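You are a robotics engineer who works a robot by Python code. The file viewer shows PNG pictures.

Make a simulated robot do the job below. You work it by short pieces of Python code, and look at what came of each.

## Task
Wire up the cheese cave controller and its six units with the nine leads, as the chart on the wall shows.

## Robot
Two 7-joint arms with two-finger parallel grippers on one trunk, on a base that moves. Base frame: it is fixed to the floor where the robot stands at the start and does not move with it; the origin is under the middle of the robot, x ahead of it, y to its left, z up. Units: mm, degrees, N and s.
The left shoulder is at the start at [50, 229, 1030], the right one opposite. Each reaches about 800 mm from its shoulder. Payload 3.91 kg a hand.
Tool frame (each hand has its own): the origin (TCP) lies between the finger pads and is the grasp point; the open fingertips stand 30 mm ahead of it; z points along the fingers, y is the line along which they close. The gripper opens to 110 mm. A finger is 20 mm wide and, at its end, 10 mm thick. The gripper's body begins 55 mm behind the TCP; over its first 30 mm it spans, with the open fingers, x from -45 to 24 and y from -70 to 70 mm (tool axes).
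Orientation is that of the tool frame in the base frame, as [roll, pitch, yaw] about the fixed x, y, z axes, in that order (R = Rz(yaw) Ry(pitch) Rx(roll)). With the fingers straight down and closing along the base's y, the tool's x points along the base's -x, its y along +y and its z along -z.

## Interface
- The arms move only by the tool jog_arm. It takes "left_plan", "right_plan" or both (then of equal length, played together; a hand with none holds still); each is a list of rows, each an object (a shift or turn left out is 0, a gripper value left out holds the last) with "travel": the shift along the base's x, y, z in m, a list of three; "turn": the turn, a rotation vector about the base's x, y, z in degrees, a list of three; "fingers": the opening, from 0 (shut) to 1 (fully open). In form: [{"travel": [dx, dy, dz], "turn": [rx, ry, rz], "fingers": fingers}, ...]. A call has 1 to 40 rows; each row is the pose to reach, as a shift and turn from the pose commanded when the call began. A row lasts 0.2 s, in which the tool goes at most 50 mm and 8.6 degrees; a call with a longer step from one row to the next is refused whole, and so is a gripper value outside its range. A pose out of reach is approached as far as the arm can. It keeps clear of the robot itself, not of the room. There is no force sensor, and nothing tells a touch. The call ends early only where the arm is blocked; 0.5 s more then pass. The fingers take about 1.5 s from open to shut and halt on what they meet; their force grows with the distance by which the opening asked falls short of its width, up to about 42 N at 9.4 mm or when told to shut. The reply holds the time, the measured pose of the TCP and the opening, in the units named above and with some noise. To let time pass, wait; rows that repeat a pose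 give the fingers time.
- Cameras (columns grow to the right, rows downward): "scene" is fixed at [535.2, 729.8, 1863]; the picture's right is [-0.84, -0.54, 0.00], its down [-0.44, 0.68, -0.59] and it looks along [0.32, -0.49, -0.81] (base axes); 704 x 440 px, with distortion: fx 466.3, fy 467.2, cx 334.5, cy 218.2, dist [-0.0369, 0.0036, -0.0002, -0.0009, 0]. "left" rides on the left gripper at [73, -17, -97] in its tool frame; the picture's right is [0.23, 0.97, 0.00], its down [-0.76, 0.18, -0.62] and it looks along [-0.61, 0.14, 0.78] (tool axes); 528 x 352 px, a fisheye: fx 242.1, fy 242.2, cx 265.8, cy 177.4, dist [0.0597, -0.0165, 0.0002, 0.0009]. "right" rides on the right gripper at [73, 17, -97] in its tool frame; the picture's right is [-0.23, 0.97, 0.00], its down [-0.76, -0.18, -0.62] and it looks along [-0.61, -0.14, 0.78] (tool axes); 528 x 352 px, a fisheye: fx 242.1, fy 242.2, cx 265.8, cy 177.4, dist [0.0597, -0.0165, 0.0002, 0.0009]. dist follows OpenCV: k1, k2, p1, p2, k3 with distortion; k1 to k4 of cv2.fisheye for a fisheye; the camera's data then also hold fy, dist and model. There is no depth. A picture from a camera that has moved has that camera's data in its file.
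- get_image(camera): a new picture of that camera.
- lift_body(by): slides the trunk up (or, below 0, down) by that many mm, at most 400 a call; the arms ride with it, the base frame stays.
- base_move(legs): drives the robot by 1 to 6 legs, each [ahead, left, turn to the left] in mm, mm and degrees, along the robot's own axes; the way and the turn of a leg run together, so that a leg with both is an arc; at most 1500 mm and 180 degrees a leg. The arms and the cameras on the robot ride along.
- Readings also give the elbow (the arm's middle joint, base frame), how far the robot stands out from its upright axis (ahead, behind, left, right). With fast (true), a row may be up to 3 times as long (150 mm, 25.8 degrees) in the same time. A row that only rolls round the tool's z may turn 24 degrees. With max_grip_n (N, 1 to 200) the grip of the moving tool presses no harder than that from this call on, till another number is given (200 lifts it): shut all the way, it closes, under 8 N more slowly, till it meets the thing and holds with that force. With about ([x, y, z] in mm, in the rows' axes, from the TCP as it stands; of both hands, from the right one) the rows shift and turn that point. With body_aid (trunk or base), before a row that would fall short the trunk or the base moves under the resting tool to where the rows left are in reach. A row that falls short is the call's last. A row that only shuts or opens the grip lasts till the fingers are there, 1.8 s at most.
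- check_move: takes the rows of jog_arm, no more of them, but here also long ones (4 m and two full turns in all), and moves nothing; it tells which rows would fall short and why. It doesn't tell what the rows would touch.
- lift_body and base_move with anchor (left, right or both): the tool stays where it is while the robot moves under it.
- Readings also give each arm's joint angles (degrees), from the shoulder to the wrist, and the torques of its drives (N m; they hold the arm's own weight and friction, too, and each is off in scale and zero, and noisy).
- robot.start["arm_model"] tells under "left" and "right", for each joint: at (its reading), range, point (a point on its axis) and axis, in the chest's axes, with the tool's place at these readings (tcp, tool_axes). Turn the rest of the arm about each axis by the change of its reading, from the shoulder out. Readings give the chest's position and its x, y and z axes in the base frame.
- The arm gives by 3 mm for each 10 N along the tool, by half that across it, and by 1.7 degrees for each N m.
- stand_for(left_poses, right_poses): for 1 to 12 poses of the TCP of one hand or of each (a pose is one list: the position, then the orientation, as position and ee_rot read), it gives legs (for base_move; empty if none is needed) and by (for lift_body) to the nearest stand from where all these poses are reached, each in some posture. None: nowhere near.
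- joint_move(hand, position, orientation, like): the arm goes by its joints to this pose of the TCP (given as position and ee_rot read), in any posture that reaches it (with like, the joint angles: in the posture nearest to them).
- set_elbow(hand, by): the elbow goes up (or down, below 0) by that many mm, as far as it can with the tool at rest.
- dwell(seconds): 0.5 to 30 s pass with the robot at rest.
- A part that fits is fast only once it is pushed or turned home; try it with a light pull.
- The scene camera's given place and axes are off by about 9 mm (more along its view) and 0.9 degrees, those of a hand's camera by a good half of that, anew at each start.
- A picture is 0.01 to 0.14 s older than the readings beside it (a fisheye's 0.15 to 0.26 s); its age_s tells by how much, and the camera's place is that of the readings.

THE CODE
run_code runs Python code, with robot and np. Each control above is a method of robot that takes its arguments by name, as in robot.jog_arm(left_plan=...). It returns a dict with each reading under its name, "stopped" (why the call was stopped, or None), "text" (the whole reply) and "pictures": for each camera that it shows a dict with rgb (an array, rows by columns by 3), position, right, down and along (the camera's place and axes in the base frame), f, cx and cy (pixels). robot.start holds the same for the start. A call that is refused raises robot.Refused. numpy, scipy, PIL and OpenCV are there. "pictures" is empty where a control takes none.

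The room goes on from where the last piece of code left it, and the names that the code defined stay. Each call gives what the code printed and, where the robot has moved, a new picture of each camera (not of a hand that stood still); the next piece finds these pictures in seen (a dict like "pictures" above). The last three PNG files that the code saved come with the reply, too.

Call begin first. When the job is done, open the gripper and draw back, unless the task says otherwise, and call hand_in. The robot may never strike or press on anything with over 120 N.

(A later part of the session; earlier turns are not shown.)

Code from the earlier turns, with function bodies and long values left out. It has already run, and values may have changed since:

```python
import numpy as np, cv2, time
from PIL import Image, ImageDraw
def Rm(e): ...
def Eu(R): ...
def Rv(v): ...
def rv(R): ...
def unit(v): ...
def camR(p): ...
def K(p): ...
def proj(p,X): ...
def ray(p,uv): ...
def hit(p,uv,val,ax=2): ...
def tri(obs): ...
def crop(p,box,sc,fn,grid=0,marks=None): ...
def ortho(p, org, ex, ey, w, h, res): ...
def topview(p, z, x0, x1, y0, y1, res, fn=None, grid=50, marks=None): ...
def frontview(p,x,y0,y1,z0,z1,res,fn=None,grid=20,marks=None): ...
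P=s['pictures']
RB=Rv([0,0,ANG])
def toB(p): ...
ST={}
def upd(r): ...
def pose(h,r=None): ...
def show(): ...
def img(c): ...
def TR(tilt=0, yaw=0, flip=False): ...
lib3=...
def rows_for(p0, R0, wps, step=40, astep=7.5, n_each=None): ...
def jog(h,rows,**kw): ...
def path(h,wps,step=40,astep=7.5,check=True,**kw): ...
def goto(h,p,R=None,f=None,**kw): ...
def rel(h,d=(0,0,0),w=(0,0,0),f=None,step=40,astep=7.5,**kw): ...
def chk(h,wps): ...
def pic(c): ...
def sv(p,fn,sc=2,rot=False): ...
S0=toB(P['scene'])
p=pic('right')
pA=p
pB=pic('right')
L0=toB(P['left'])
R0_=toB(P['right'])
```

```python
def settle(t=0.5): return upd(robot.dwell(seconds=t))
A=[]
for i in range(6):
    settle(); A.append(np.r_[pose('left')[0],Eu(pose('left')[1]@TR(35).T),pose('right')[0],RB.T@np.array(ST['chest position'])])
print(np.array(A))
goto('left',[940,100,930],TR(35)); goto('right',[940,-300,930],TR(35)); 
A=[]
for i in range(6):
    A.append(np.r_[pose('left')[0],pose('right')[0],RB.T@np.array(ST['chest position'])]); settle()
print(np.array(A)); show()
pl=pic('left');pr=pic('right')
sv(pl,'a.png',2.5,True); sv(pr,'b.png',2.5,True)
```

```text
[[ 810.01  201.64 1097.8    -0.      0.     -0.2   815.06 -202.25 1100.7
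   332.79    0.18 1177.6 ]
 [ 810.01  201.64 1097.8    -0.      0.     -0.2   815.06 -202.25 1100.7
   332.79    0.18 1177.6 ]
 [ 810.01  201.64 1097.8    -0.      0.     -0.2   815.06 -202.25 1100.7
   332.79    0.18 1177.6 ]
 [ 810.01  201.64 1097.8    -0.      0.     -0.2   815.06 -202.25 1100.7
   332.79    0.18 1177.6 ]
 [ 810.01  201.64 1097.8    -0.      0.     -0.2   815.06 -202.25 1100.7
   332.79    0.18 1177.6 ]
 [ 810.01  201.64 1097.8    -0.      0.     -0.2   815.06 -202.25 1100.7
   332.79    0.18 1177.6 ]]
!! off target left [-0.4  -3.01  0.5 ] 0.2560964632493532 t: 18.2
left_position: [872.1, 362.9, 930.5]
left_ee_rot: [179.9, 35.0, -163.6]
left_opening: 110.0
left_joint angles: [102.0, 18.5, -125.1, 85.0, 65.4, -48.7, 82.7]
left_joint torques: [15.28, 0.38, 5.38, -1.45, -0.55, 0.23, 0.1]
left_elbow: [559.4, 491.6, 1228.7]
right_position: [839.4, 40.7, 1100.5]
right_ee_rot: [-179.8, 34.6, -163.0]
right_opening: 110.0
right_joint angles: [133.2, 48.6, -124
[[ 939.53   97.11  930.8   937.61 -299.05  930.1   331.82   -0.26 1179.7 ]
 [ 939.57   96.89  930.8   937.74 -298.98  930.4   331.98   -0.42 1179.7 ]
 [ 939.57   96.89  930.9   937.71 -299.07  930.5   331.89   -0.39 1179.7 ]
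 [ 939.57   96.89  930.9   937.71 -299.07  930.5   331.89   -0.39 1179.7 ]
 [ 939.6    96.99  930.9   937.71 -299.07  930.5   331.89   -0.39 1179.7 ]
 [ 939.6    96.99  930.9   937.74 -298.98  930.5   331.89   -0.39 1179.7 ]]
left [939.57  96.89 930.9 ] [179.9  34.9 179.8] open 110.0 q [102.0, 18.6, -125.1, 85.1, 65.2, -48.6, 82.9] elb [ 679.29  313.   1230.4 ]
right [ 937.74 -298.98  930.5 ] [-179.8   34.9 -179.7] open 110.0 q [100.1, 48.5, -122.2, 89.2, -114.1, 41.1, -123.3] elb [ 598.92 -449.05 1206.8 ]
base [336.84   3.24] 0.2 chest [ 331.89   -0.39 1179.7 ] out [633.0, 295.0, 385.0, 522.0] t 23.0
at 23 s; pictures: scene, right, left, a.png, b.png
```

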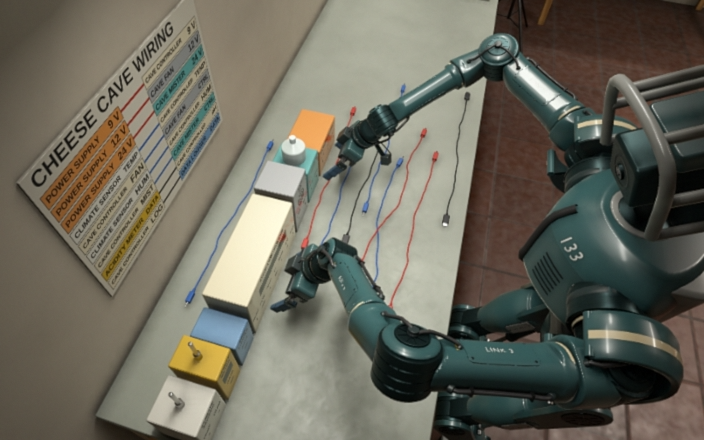

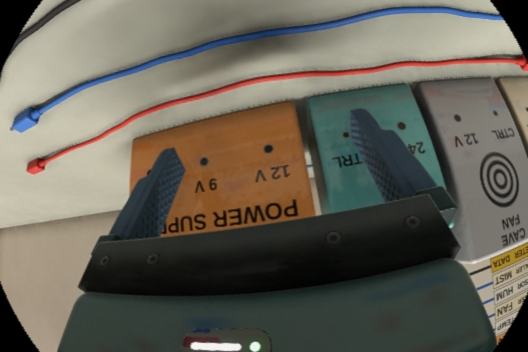

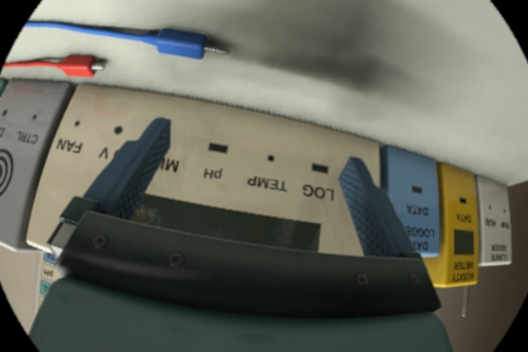

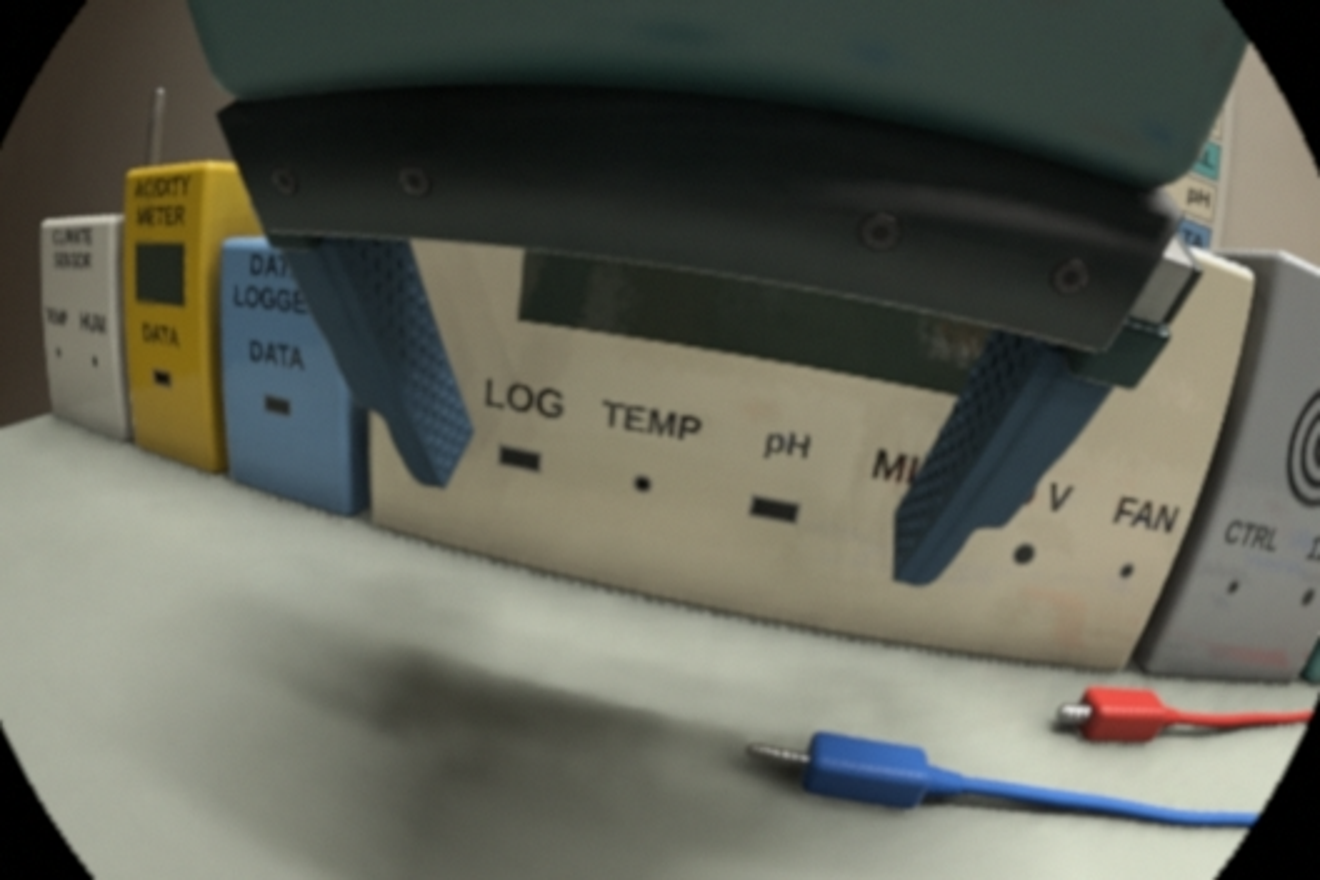

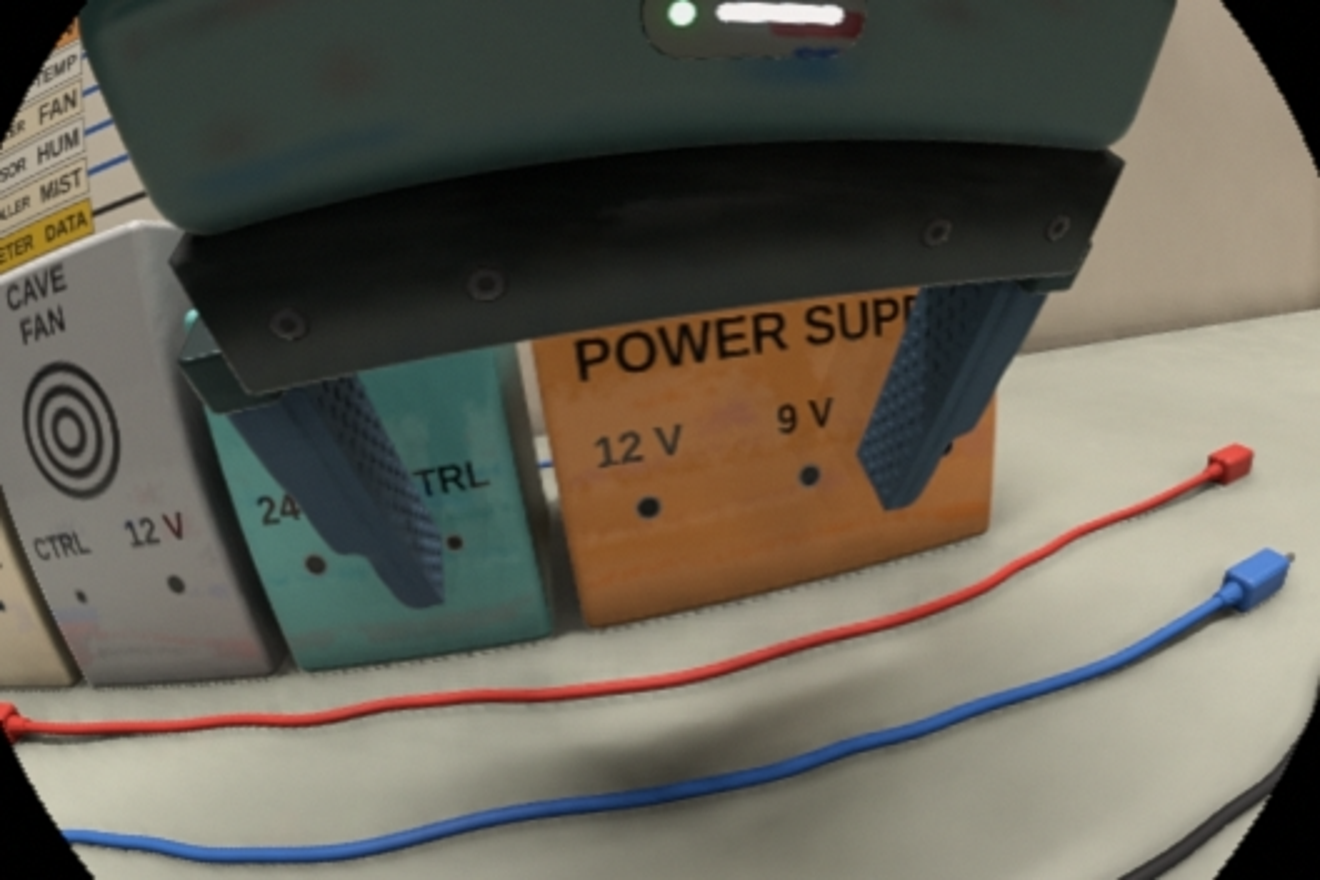

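```python
def blob(p,uv,r=7,dark=True):
    g=p['rgb'].astype(float).mean(2); u,v=uv
    for it in range(3):
        x0,y0=int(round(u))-r,int(round(v))-r
        w=g[y0:y0+2*r+1,x0:x0+2*r+1]
        bg=np.median(np.r_[w[0],w[-1],w[:,0],w[:,-1]])
        d=np.clip(bg-w,0,None); d=np.clip(d-0.3*d.max(),0,None)
        yy,xx=np.mgrid[y0:y0+2*r+1,x0:x0+2*r+1]
        u,v=(d*xx).sum()/d.sum(),(d*yy).sum()/d.sum()
    return np.array([u,v])
for d in [(0,0,0),(0,20,0),(0,-20,0),(0,0,20),(-20,0,0),(-60,-60,60),(0,0,2)]:
    if any(d):
        rel('right',d); settle(); a=pose('right')[0]; rel('right',-np.array(d)); settle()
    else: a=pose('right')[0]
    p=pic('right'); print(d,a,pose('right')[0],Eu(pose('right')[1]@TR(35).T),blob(p,(268,149)),blob(p,(204,161)),RB.T@np.array(ST['chest position']),ST['right_joint angles'])
```

```text
(0, 0, 0) [ 937.74 -298.98  930.5 ] [ 937.74 -298.98  930.5 ] [-0.16  0.1   0.19] [268.01 148.4 ] [203.56 161.18] [ 331.89   -0.39 1179.7 ] [100.1, 48.5, -122.2, 89.2, -114.1, 41.1, -123.3]
(0, 20, 0) [ 941.08 -277.74  928.9 ] [ 941.02 -298.82  929.8 ] [-0.16  0.1   0.09] [267.55 147.08] [202.51 159.98] [ 331.89   -0.39 1179.7 ] [99.6, 48.3, -121.6, 88.6, -113.8, 41.2, -123.8]
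(0, -20, 0) [ 940.14 -319.85  932.1 ] [ 938.72 -298.13  931.4 ] [-0.16  0.1   0.09] [265.76 146.69] [201.94 159.54] [ 333.68    0.01 1179.5 ] [99.6, 48.7, -121.1, 89.4, -114.3, 41.8, -123.5]
(0, 0, 20) [ 939.36 -298.11  949.1 ] [ 936.66 -299.07  928.7 ] [-0.16  0.1   0.19] [266.96 150.09] [203.24 162.71] [ 333.68    0.01 1179.5 ] [99.1, 49.0, -120.7, 89.6, -114.9, 41.9, -123.3]
(-20, 0, 0) [ 918.   -297.96  928.8 ] [ 935.73 -299.42  929.5 ] [-0.08  0.2   0.14] [267.36 149.44] [203.72 162.05] [ 333.68    0.01 1179.5 ] [98.9, 49.2, -120.3, 89.8, -115.0, 42.2, -123.4]
(-60, -60, 60) [ 877.6  -358.82  988.9 ] [ 936.32 -301.27  930.4 ] [-0.08  0.1   0.14] [269.17 149.25] [205.59 161.76] [ 332.3    -0.41 1182.4 ] [98.3, 49.6, -119.8, 89.8, -115.5, 42.2, -123.4]
(0, 0, 2) [ 936.78 -300.78  932.6 ] [ 937.58 -300.19  930.4 ] [-0.08  0.1   0.14] [269.23 147.9 ] [205.02 160.68] [ 331.72   -0.23 1185.4 ] [98.4, 49.0, -120.7, 89.1, -115.1, 41.4, -123.4]
at 37 s; pictures: scene
```

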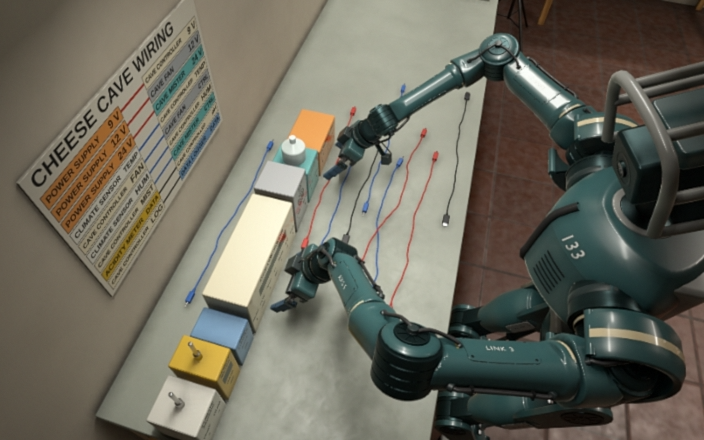

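```python
def rep(tag):
    p=pic('right'); print(tag,pose('right')[0],blob(p,(268,149)),RB.T@np.array(ST['chest position']),ST['t'])
for d in [(0,0,0),(0,0,0),(0,0,0),(0,1,0),(0,1,0),(0,1,0),(0,-1,0),(0,-1,0),(0,-.5,0),(0,-.5,0),(0,0,.5),(0,0,.5),(0,0,-.5),(0,0,-.5),(1,0,0),(1,0,0),(-1,0,0),(-1,0,0)]:
    rel('right',d); a=pose('right')[0]; settle(); rep(str(d)+str(a))
```

```text
(0, 0, 0)[ 937.55 -300.28  930.5 ] [ 937.55 -300.28  930.4 ] [269.44 147.79] [ 331.72   -0.23 1185.4 ] 37.7
(0, 0, 0)[ 937.55 -300.28  930.4 ] [ 937.55 -300.28  930.4 ] [269.39 147.88] [ 331.72   -0.23 1185.4 ] 38.5
(0, 0, 0)[ 937.55 -300.28  930.4 ] [ 937.55 -300.28  930.4 ] [269.33 147.82] [ 331.72   -0.23 1185.4 ] 39.3
(0, 1, 0)[ 938.8  -298.57  929.5 ] [ 938.7  -298.54  929.4 ] [267.59 147.37] [ 331.72   -0.23 1185.4 ] 40.4
(0, 1, 0)[ 938.75 -298.03  930.2 ] [ 938.68 -297.91  930.2 ] [265.7  148.22] [ 331.72   -0.23 1185.4 ] 41.5
(0, 1, 0)[ 939.02 -297.48  930.3 ] [ 938.95 -297.36  930.2 ] [264.42 148.58] [ 331.72   -0.23 1185.4 ] 42.3
(0, -1, 0)[ 939.02 -297.48  929.2 ] [ 939.05 -297.39  929.2 ] [264.61 149.85] [ 331.72   -0.23 1185.4 ] 43.3
(0, -1, 0)[ 938.66 -298.    930.7 ] [ 938.6  -298.19  930.6 ] [265.78 149.58] [ 331.72   -0.23 1185.4 ] 44.3
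(0, -0.5, 0)[ 939.92 -297.96  931.1 ] [ 940.07 -297.8   931.2 ] [265.3  147.79] [ 331.72   -0.23 1185.4 ] 45.3
(0, -0.5, 0)[ 938.68 -299.68  928.3 ] [ 938.8  -299.61  928.2 ] [267.11 149.12] [ 331.72   -0.23 1185.4 ] 46.3
(0, 0, 0.5)[ 938.46 -298.67  930.6 ] [ 938.43 -298.77  930.7 ] [266.79 147.94] [ 331.72   -0.23 1185.4 ] 47.3
(0, 0, 0.5)[ 940.07 -298.84  930.7 ] [ 940.07 -298.84  930.8 ] [266.83 146.55] [ 331.72   -0.23 1185.4 ] 48.3
(0, 0, -0.5)[ 938.84 -298.79  929.9 ] [ 938.87 -298.69  929.8 ] [267.01 147.83] [ 331.72   -0.23 1185.4 ] 49.3
(0, 0, -0.5)[ 938.9 -298.6  929.8] [ 938.9 -298.6  929.8] [266.96 147.77] [ 331.72   -0.23 1185.4 ] 50.1
(1, 0, 0)[ 941.02 -299.86  931.1 ] [ 940.98 -299.64  931.  ] [267.65 146.92] [ 331.72   -0.23 1185.4 ] 51.1
(1, 0, 0)[ 942.04 -299.96  930.1 ] [ 942.04 -299.96  930.1 ] [266.87 146.58] [ 331.72   -0.23 1185.4 ] 52.1
(-1, 0, 0)[ 940.24 -300.04  930.  ] [ 940.24 -300.04  930.1 ] [267.53 147.14] [ 331.72   -0.23 1185.4 ] 53.1
(-1, 0, 0)[ 938.2  -297.45  931.3 ] [ 938.36 -297.6   931.3 ] [266.74 146.59] [ 331.72   -0.23 1185.4 ] 54.1
at 54 s; pictures: scene
```

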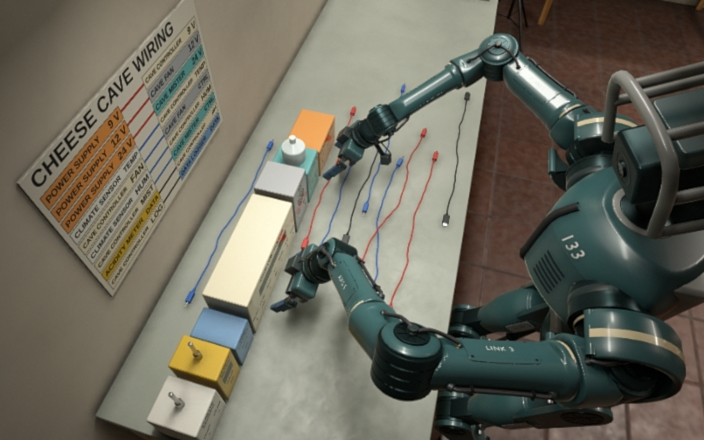

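```python
lib3=lib3.replace("if e>3 or a>1.5: print('!! off target',h,p-wps[-1][0],a, r['text'][:400])","if e>6 or a>1.5: print('!! off target',h,p-wps[-1][0],a)")
exec(lib3); open('lib3.py','w').write(lib3)
CAL={'left':[],'right':[]}
def snap(h,t=0.6):
    settle(t); p=pic(h); p['tp'],p['tR']=pose(h); p['h']=h; p['open']=ST[h+'_opening']; p['q']=ST[h+'_joint angles']; return p
goto('left',[850,330,1000],TR(35))
def TRr(t,y,r): return TR(t,y)@Rv([0,0,r])
for (u,v,z,t,y,r) in [(930,-400,920,35,0,0),(900,-420,930,40,25,0),(900,-330,950,30,-25,0),(930,-270,910,40,0,0),(880,-250,960,25,0,25),(900,-200,930,45,20,-15),(940,-160,910,35,0,0),(900,-100,930,35,-25,10),(930,-60,915,40,0,0),(860,-100,980,20,20,0),(900,0,940,45,25,15),(930,40,915,35,0,0),(860,20,960,30,0,-25)]:
    goto('right',[u,v,z],TRr(t,y,r)); CAL['right'].append(snap('right'))
goto('right',[850,-380,1000],TR(35))
show()
def sheet(ps,fn,cols=4,sc=0.7):
    W,H=int(528*sc),int(352*sc); I=Image.new('RGB',(W*cols,H*((len(ps)+cols-1)//cols)))
    for i,p in enumerate(ps): I.paste(Image.fromarray(p['rgb'][::-1,::-1].copy()).resize((W,H)),((i%cols)*W,(i//cols)*H))
    I.save(fn)
sheet(CAL['right'],'a.png')
```

```text
!! off target left [-3.36  4.52 -5.4 ] 0.19242748003358523
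!! off target right [12.54  9.56 -4.9 ] 11.68953312760519
left [846.65 334.2  996.7 ] [-180.    35.1 -179.7] open 110.0 q [110.2, 68.4, -122.3, 112.4, 62.3, -51.1, 55.8] elb [ 508.53  512.17 1227.9 ]
right [ 847.44 -378.28  999.5 ] [ 179.9   35.  -179.8] open 110.0 q [101.4, 75.1, -110.5, 108.6, -113.3, 51.9, -137.5] elb [ 478.51 -524.32 1207.6 ]
base [336.84   3.24] 0.3 chest [ 333.2     0.16 1195.5 ] out [541.0, 295.0, 580.0, 588.0] t 84.2
at 84 s; pictures: scene, right, left, a.png
```

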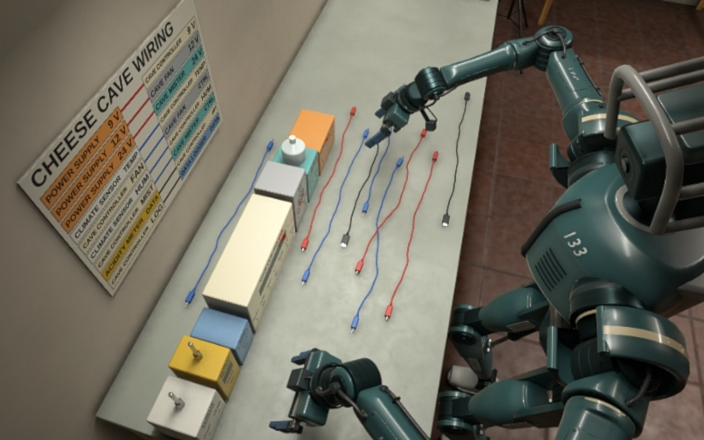

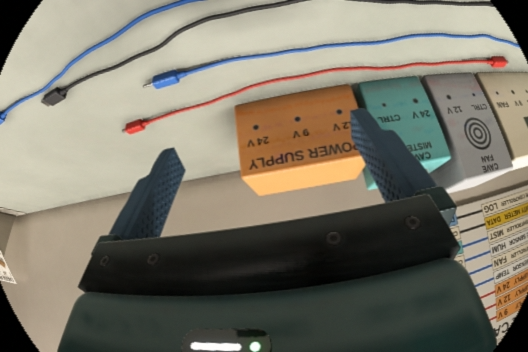

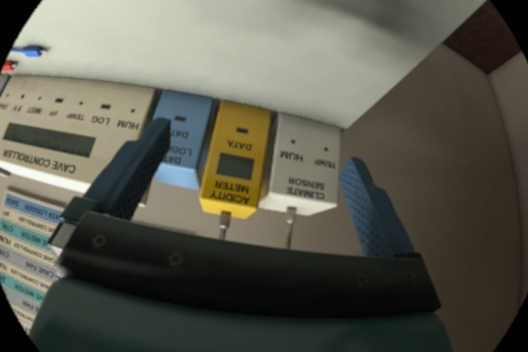

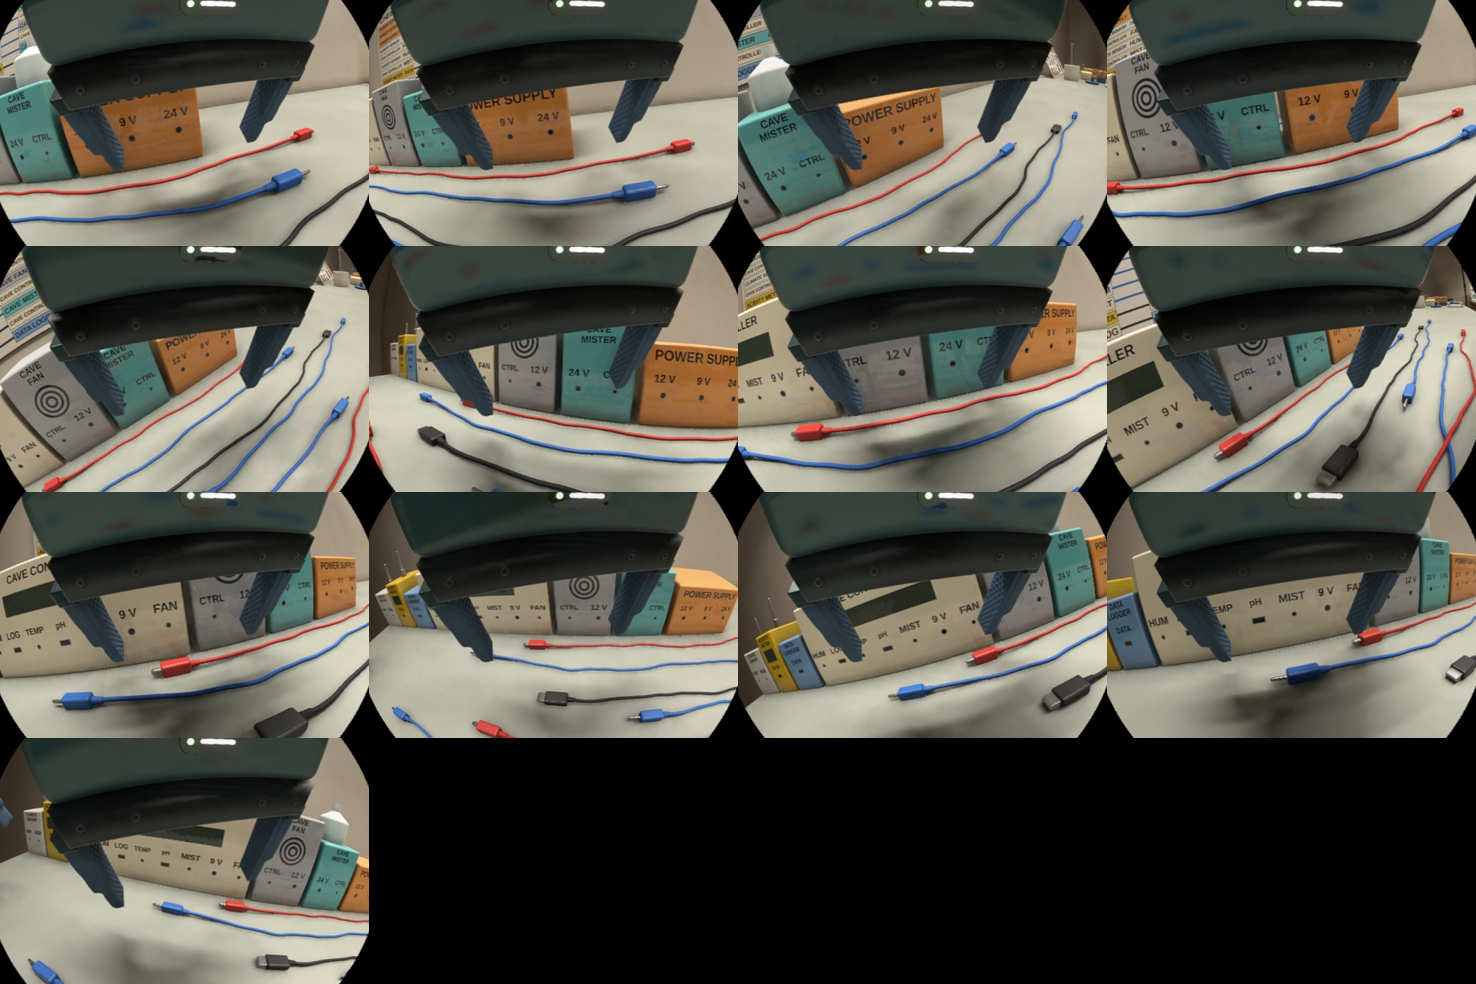

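```python
for (u,v,z,t,y,r) in [(930,400,920,35,0,0),(900,400,930,40,-25,0),(900,320,950,30,25,0),(930,300,910,40,0,0),(880,250,960,25,0,-25),(900,220,930,45,-20,15),(940,190,910,35,0,0),(900,130,930,35,25,-10),(930,80,915,40,0,0),(860,100,980,20,-20,0),(900,20,940,45,-25,-15),(930,-20,915,35,0,0),(860,0,960,30,0,25)]:
    goto('left',[u,v,z],TRr(t,y,r)); CAL['left'].append(snap('left'))
goto('left',[850,330,1000],TR(35))
show()
sheet(CAL['left'],'a.png')
import pickle; pickle.dump(CAL,open('cal.pkl','wb'))
```

```text
left [ 850.31  329.35 1003.7 ] [-179.8   34.6  179.9] open 110.0 q [99.6, 69.0, -109.8, 111.3, 61.9, -54.6, 52.8] elb [ 511.94  510.31 1221.3 ]
right [ 847.66 -380.33  996.9 ] [ 179.9   34.8 -179.9] open 110.0 q [99.3, 74.9, -110.0, 108.2, -114.6, 50.9, -136.7] elb [ 481.2  -524.08 1212.6 ]
base [336.84   3.24] 0.2 chest [ 332.1     1.01 1204.1 ] out [544.0, 295.0, 578.0, 588.0] t 112.1
at 112 s; pictures: scene, left, a.png
```

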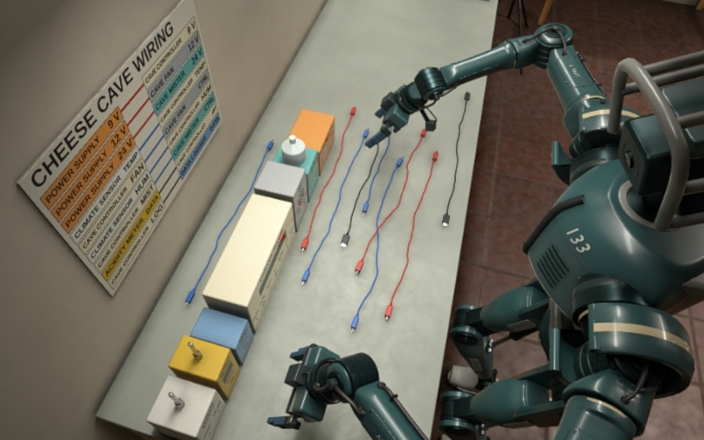

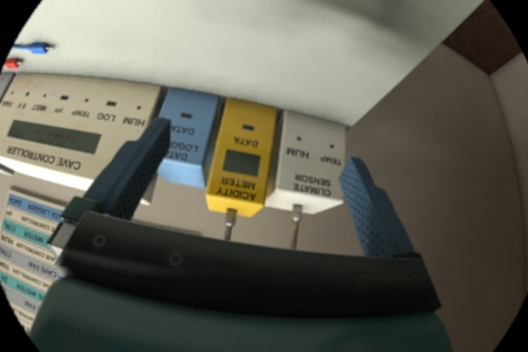

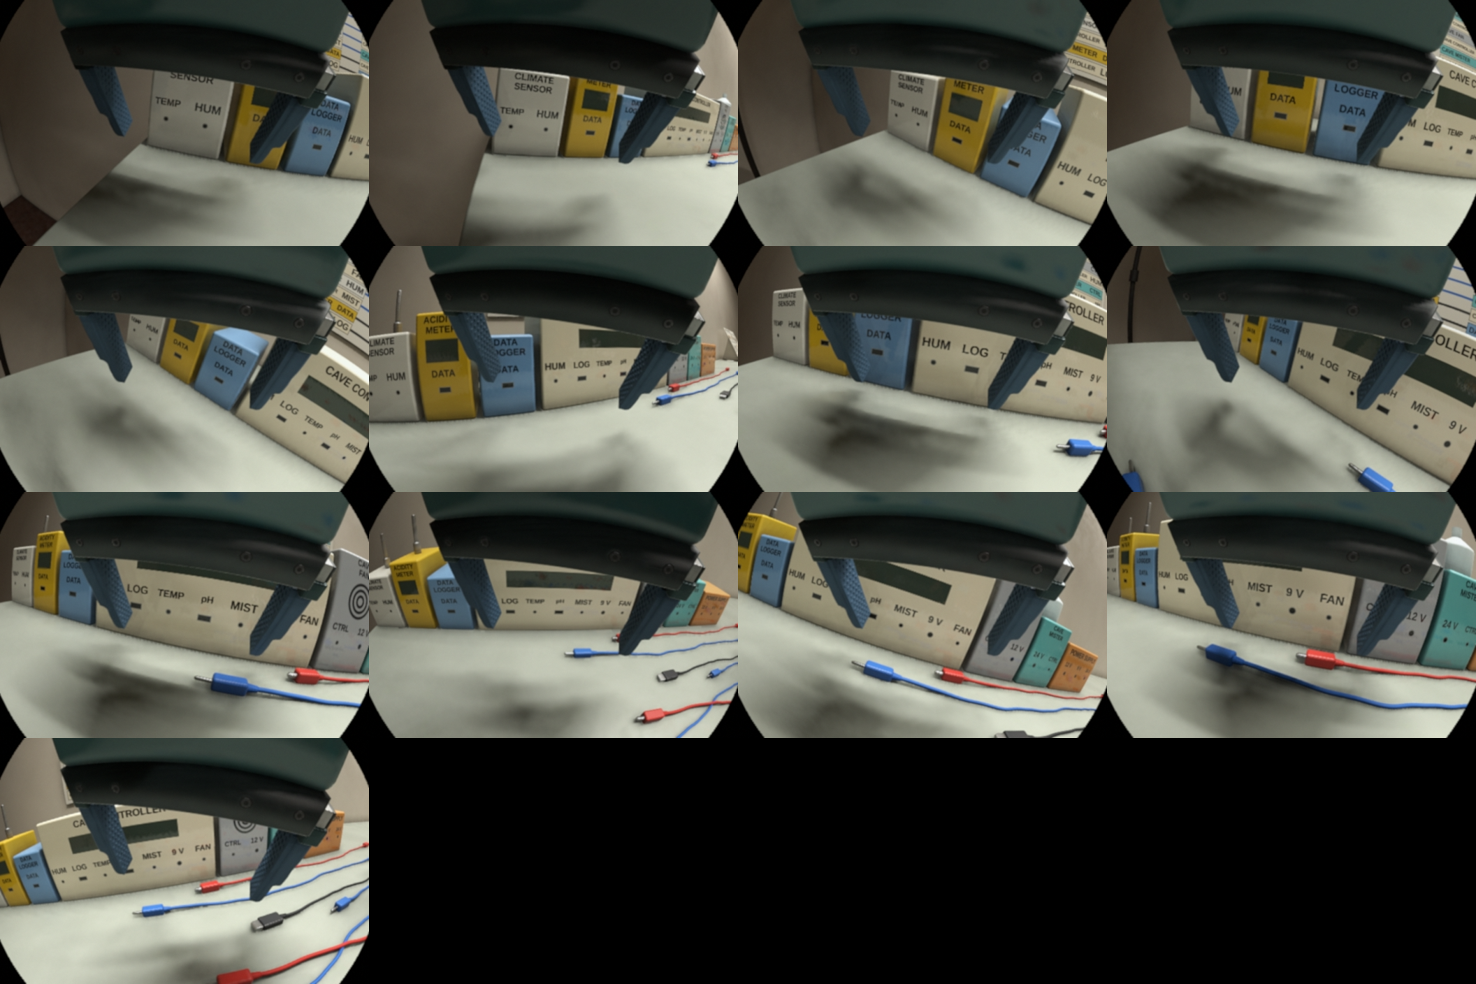

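```python
def stack(ims,fn,cols=1):
    W=max(i.width for i in ims);H=max(i.height for i in ims); rows=(len(ims)+cols-1)//cols
    I=Image.new('RGB',(W*cols,H*rows))
    for k,i in enumerate(ims): I.paste(i,((k%cols)*W,(k//cols)*H))
    I.save(fn)
stack([frontview(CAL['left'][i],1015,-100,480,830,970,2.4) for i in (1,5,9,12)],'a.png')
stack([frontview(CAL['right'][i],1015,-480,100,830,970,2.4) for i in (1,5,9,12)],'b.png')
```

```text
at 112 s; pictures: a.png, b.png
```

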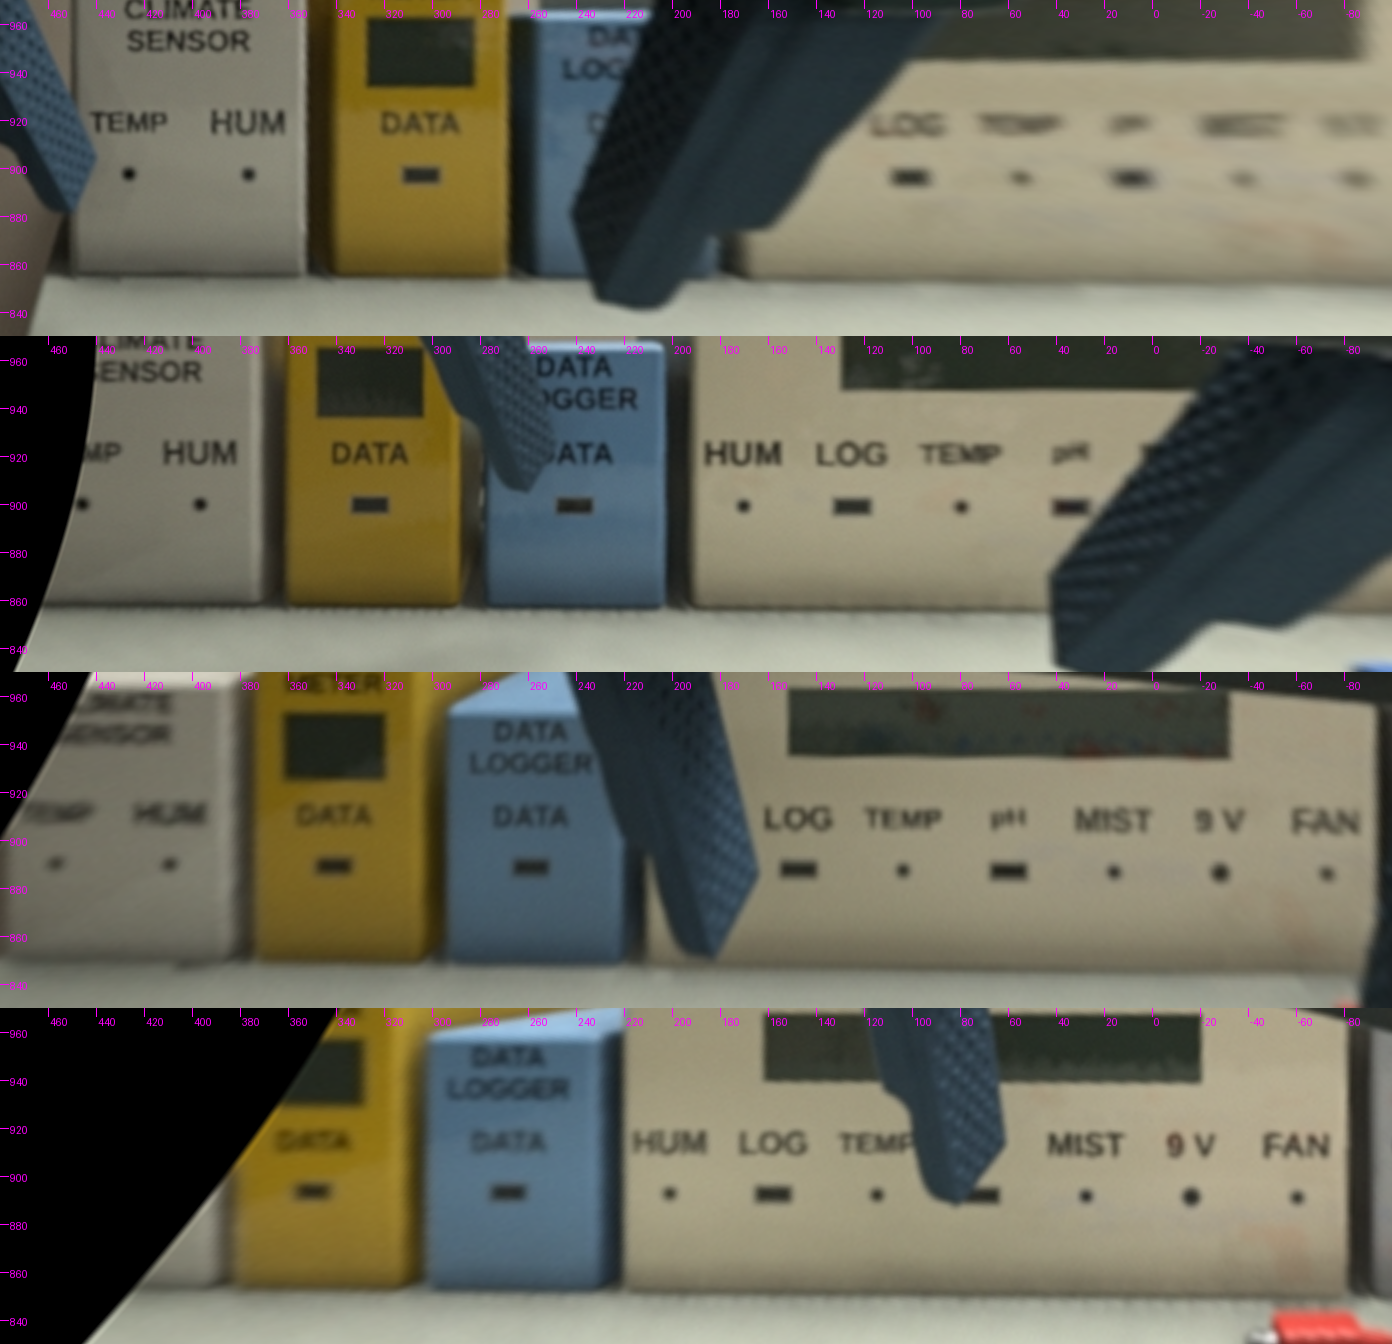

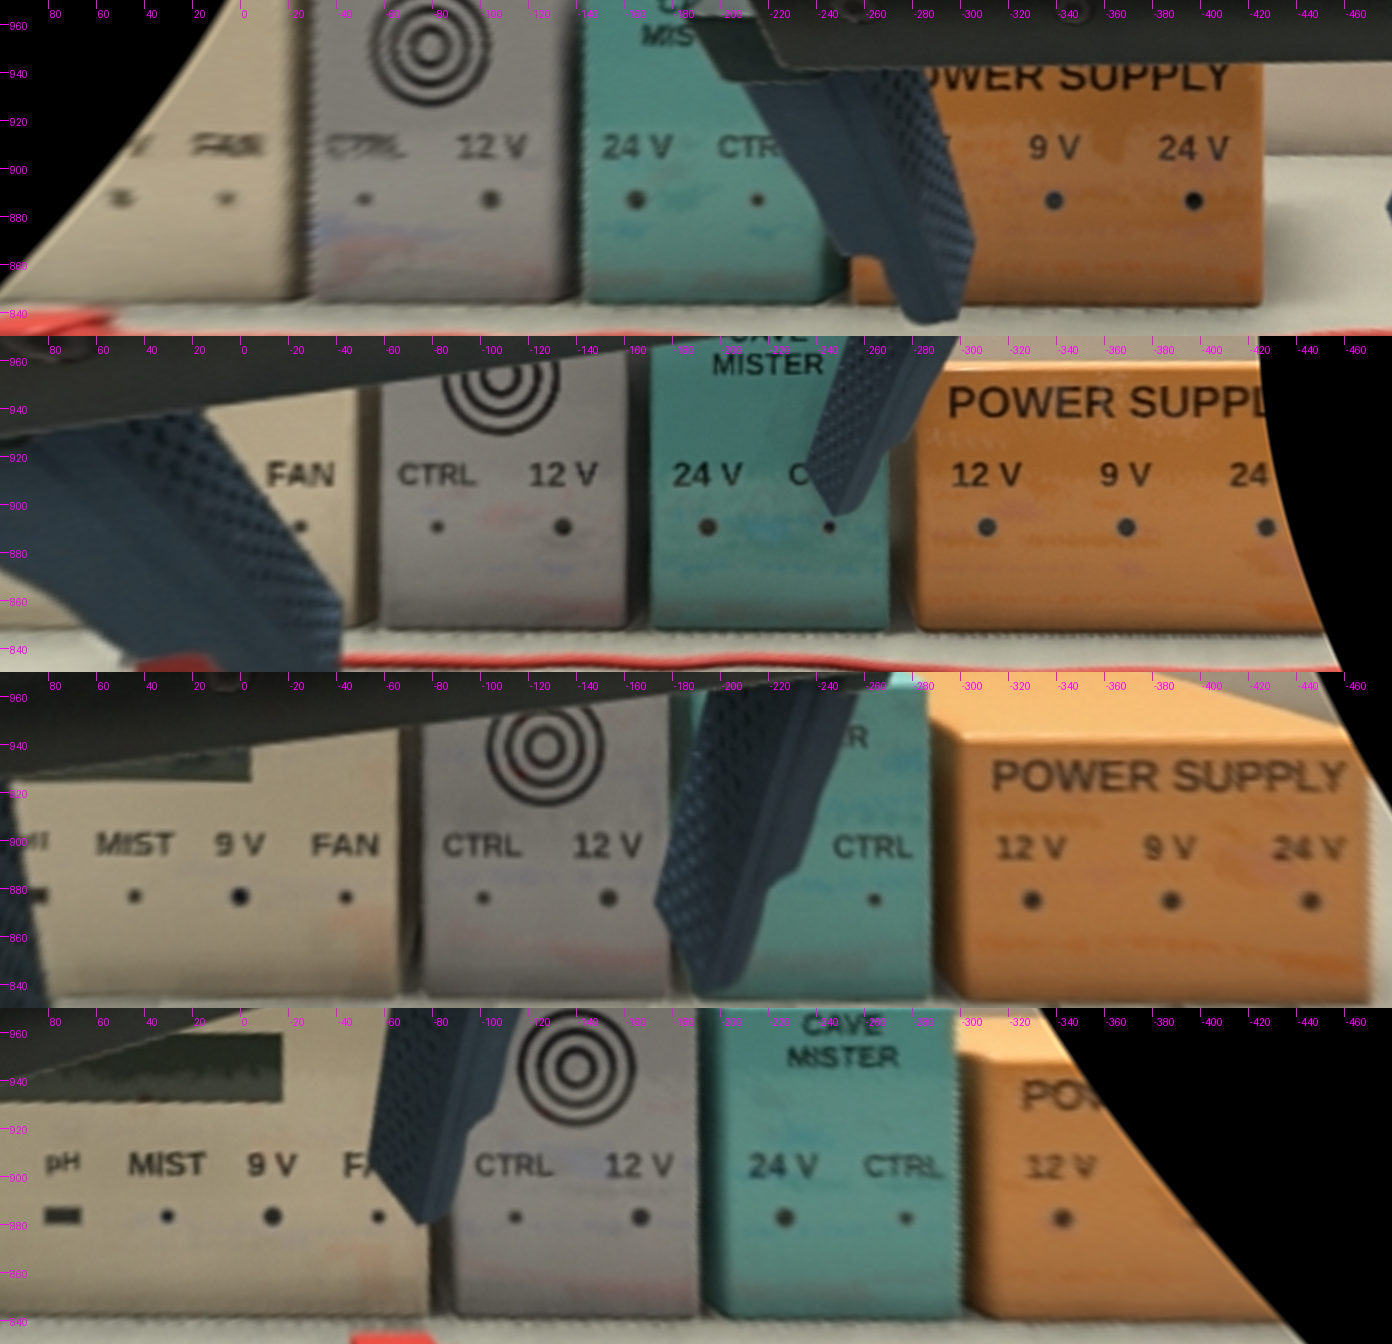

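```python
def o(h,i,v,z): p=CAL[h][i]; return (p,proj(p,[1015,v,z])[0])
print(tri([o('left',9,-28,886.5),o('left',12,-16,892),o('left',1,-84,896)]))
print(tri([o('right',9,0,876.5),o('right',12,-13,883),o('right',1,50,887)]))
print(tri([o('right',9,-388,875),o('right',5,-369,891),o('right',1,-339,886.5)]))
print(tri([o('left',1,377,897.5),o('left',5,397,900),o('left',9,409.5,890)]))
```

```text
(array([984.04, -11.64, 905.1 ]), [array([-0.8, -0.4]), array([ 0.6, -0.1]), array([0.3, 0.2])])
(array([986.48, -11.84, 895.78]), [array([0.9, 0.3]), array([-0.8, -0.4]), array([-0.3, -0.1])])
(array([ 981.02, -351.26,  898.11]), [array([0.6, 0.3]), array([-1.3, -1.3]), array([0.6, 0.9])])
(array([991.31, 383.07, 904.4 ]), [array([-0. ,  0.4]), array([-0.2, -0.5]), array([0.1, 0.1])])
at 112 s; pictures: none, as the robot has not moved
```

```python
stack([frontview(CAL['left'][i],988,-100,480,840,990,2.4) for i in (1,5,9,12)],'a.png')
stack([frontview(CAL['right'][i],984,-480,100,840,990,2.4) for i in (1,5,9,12)],'b.png')
```

```text
at 112 s; pictures: a.png, b.png
```

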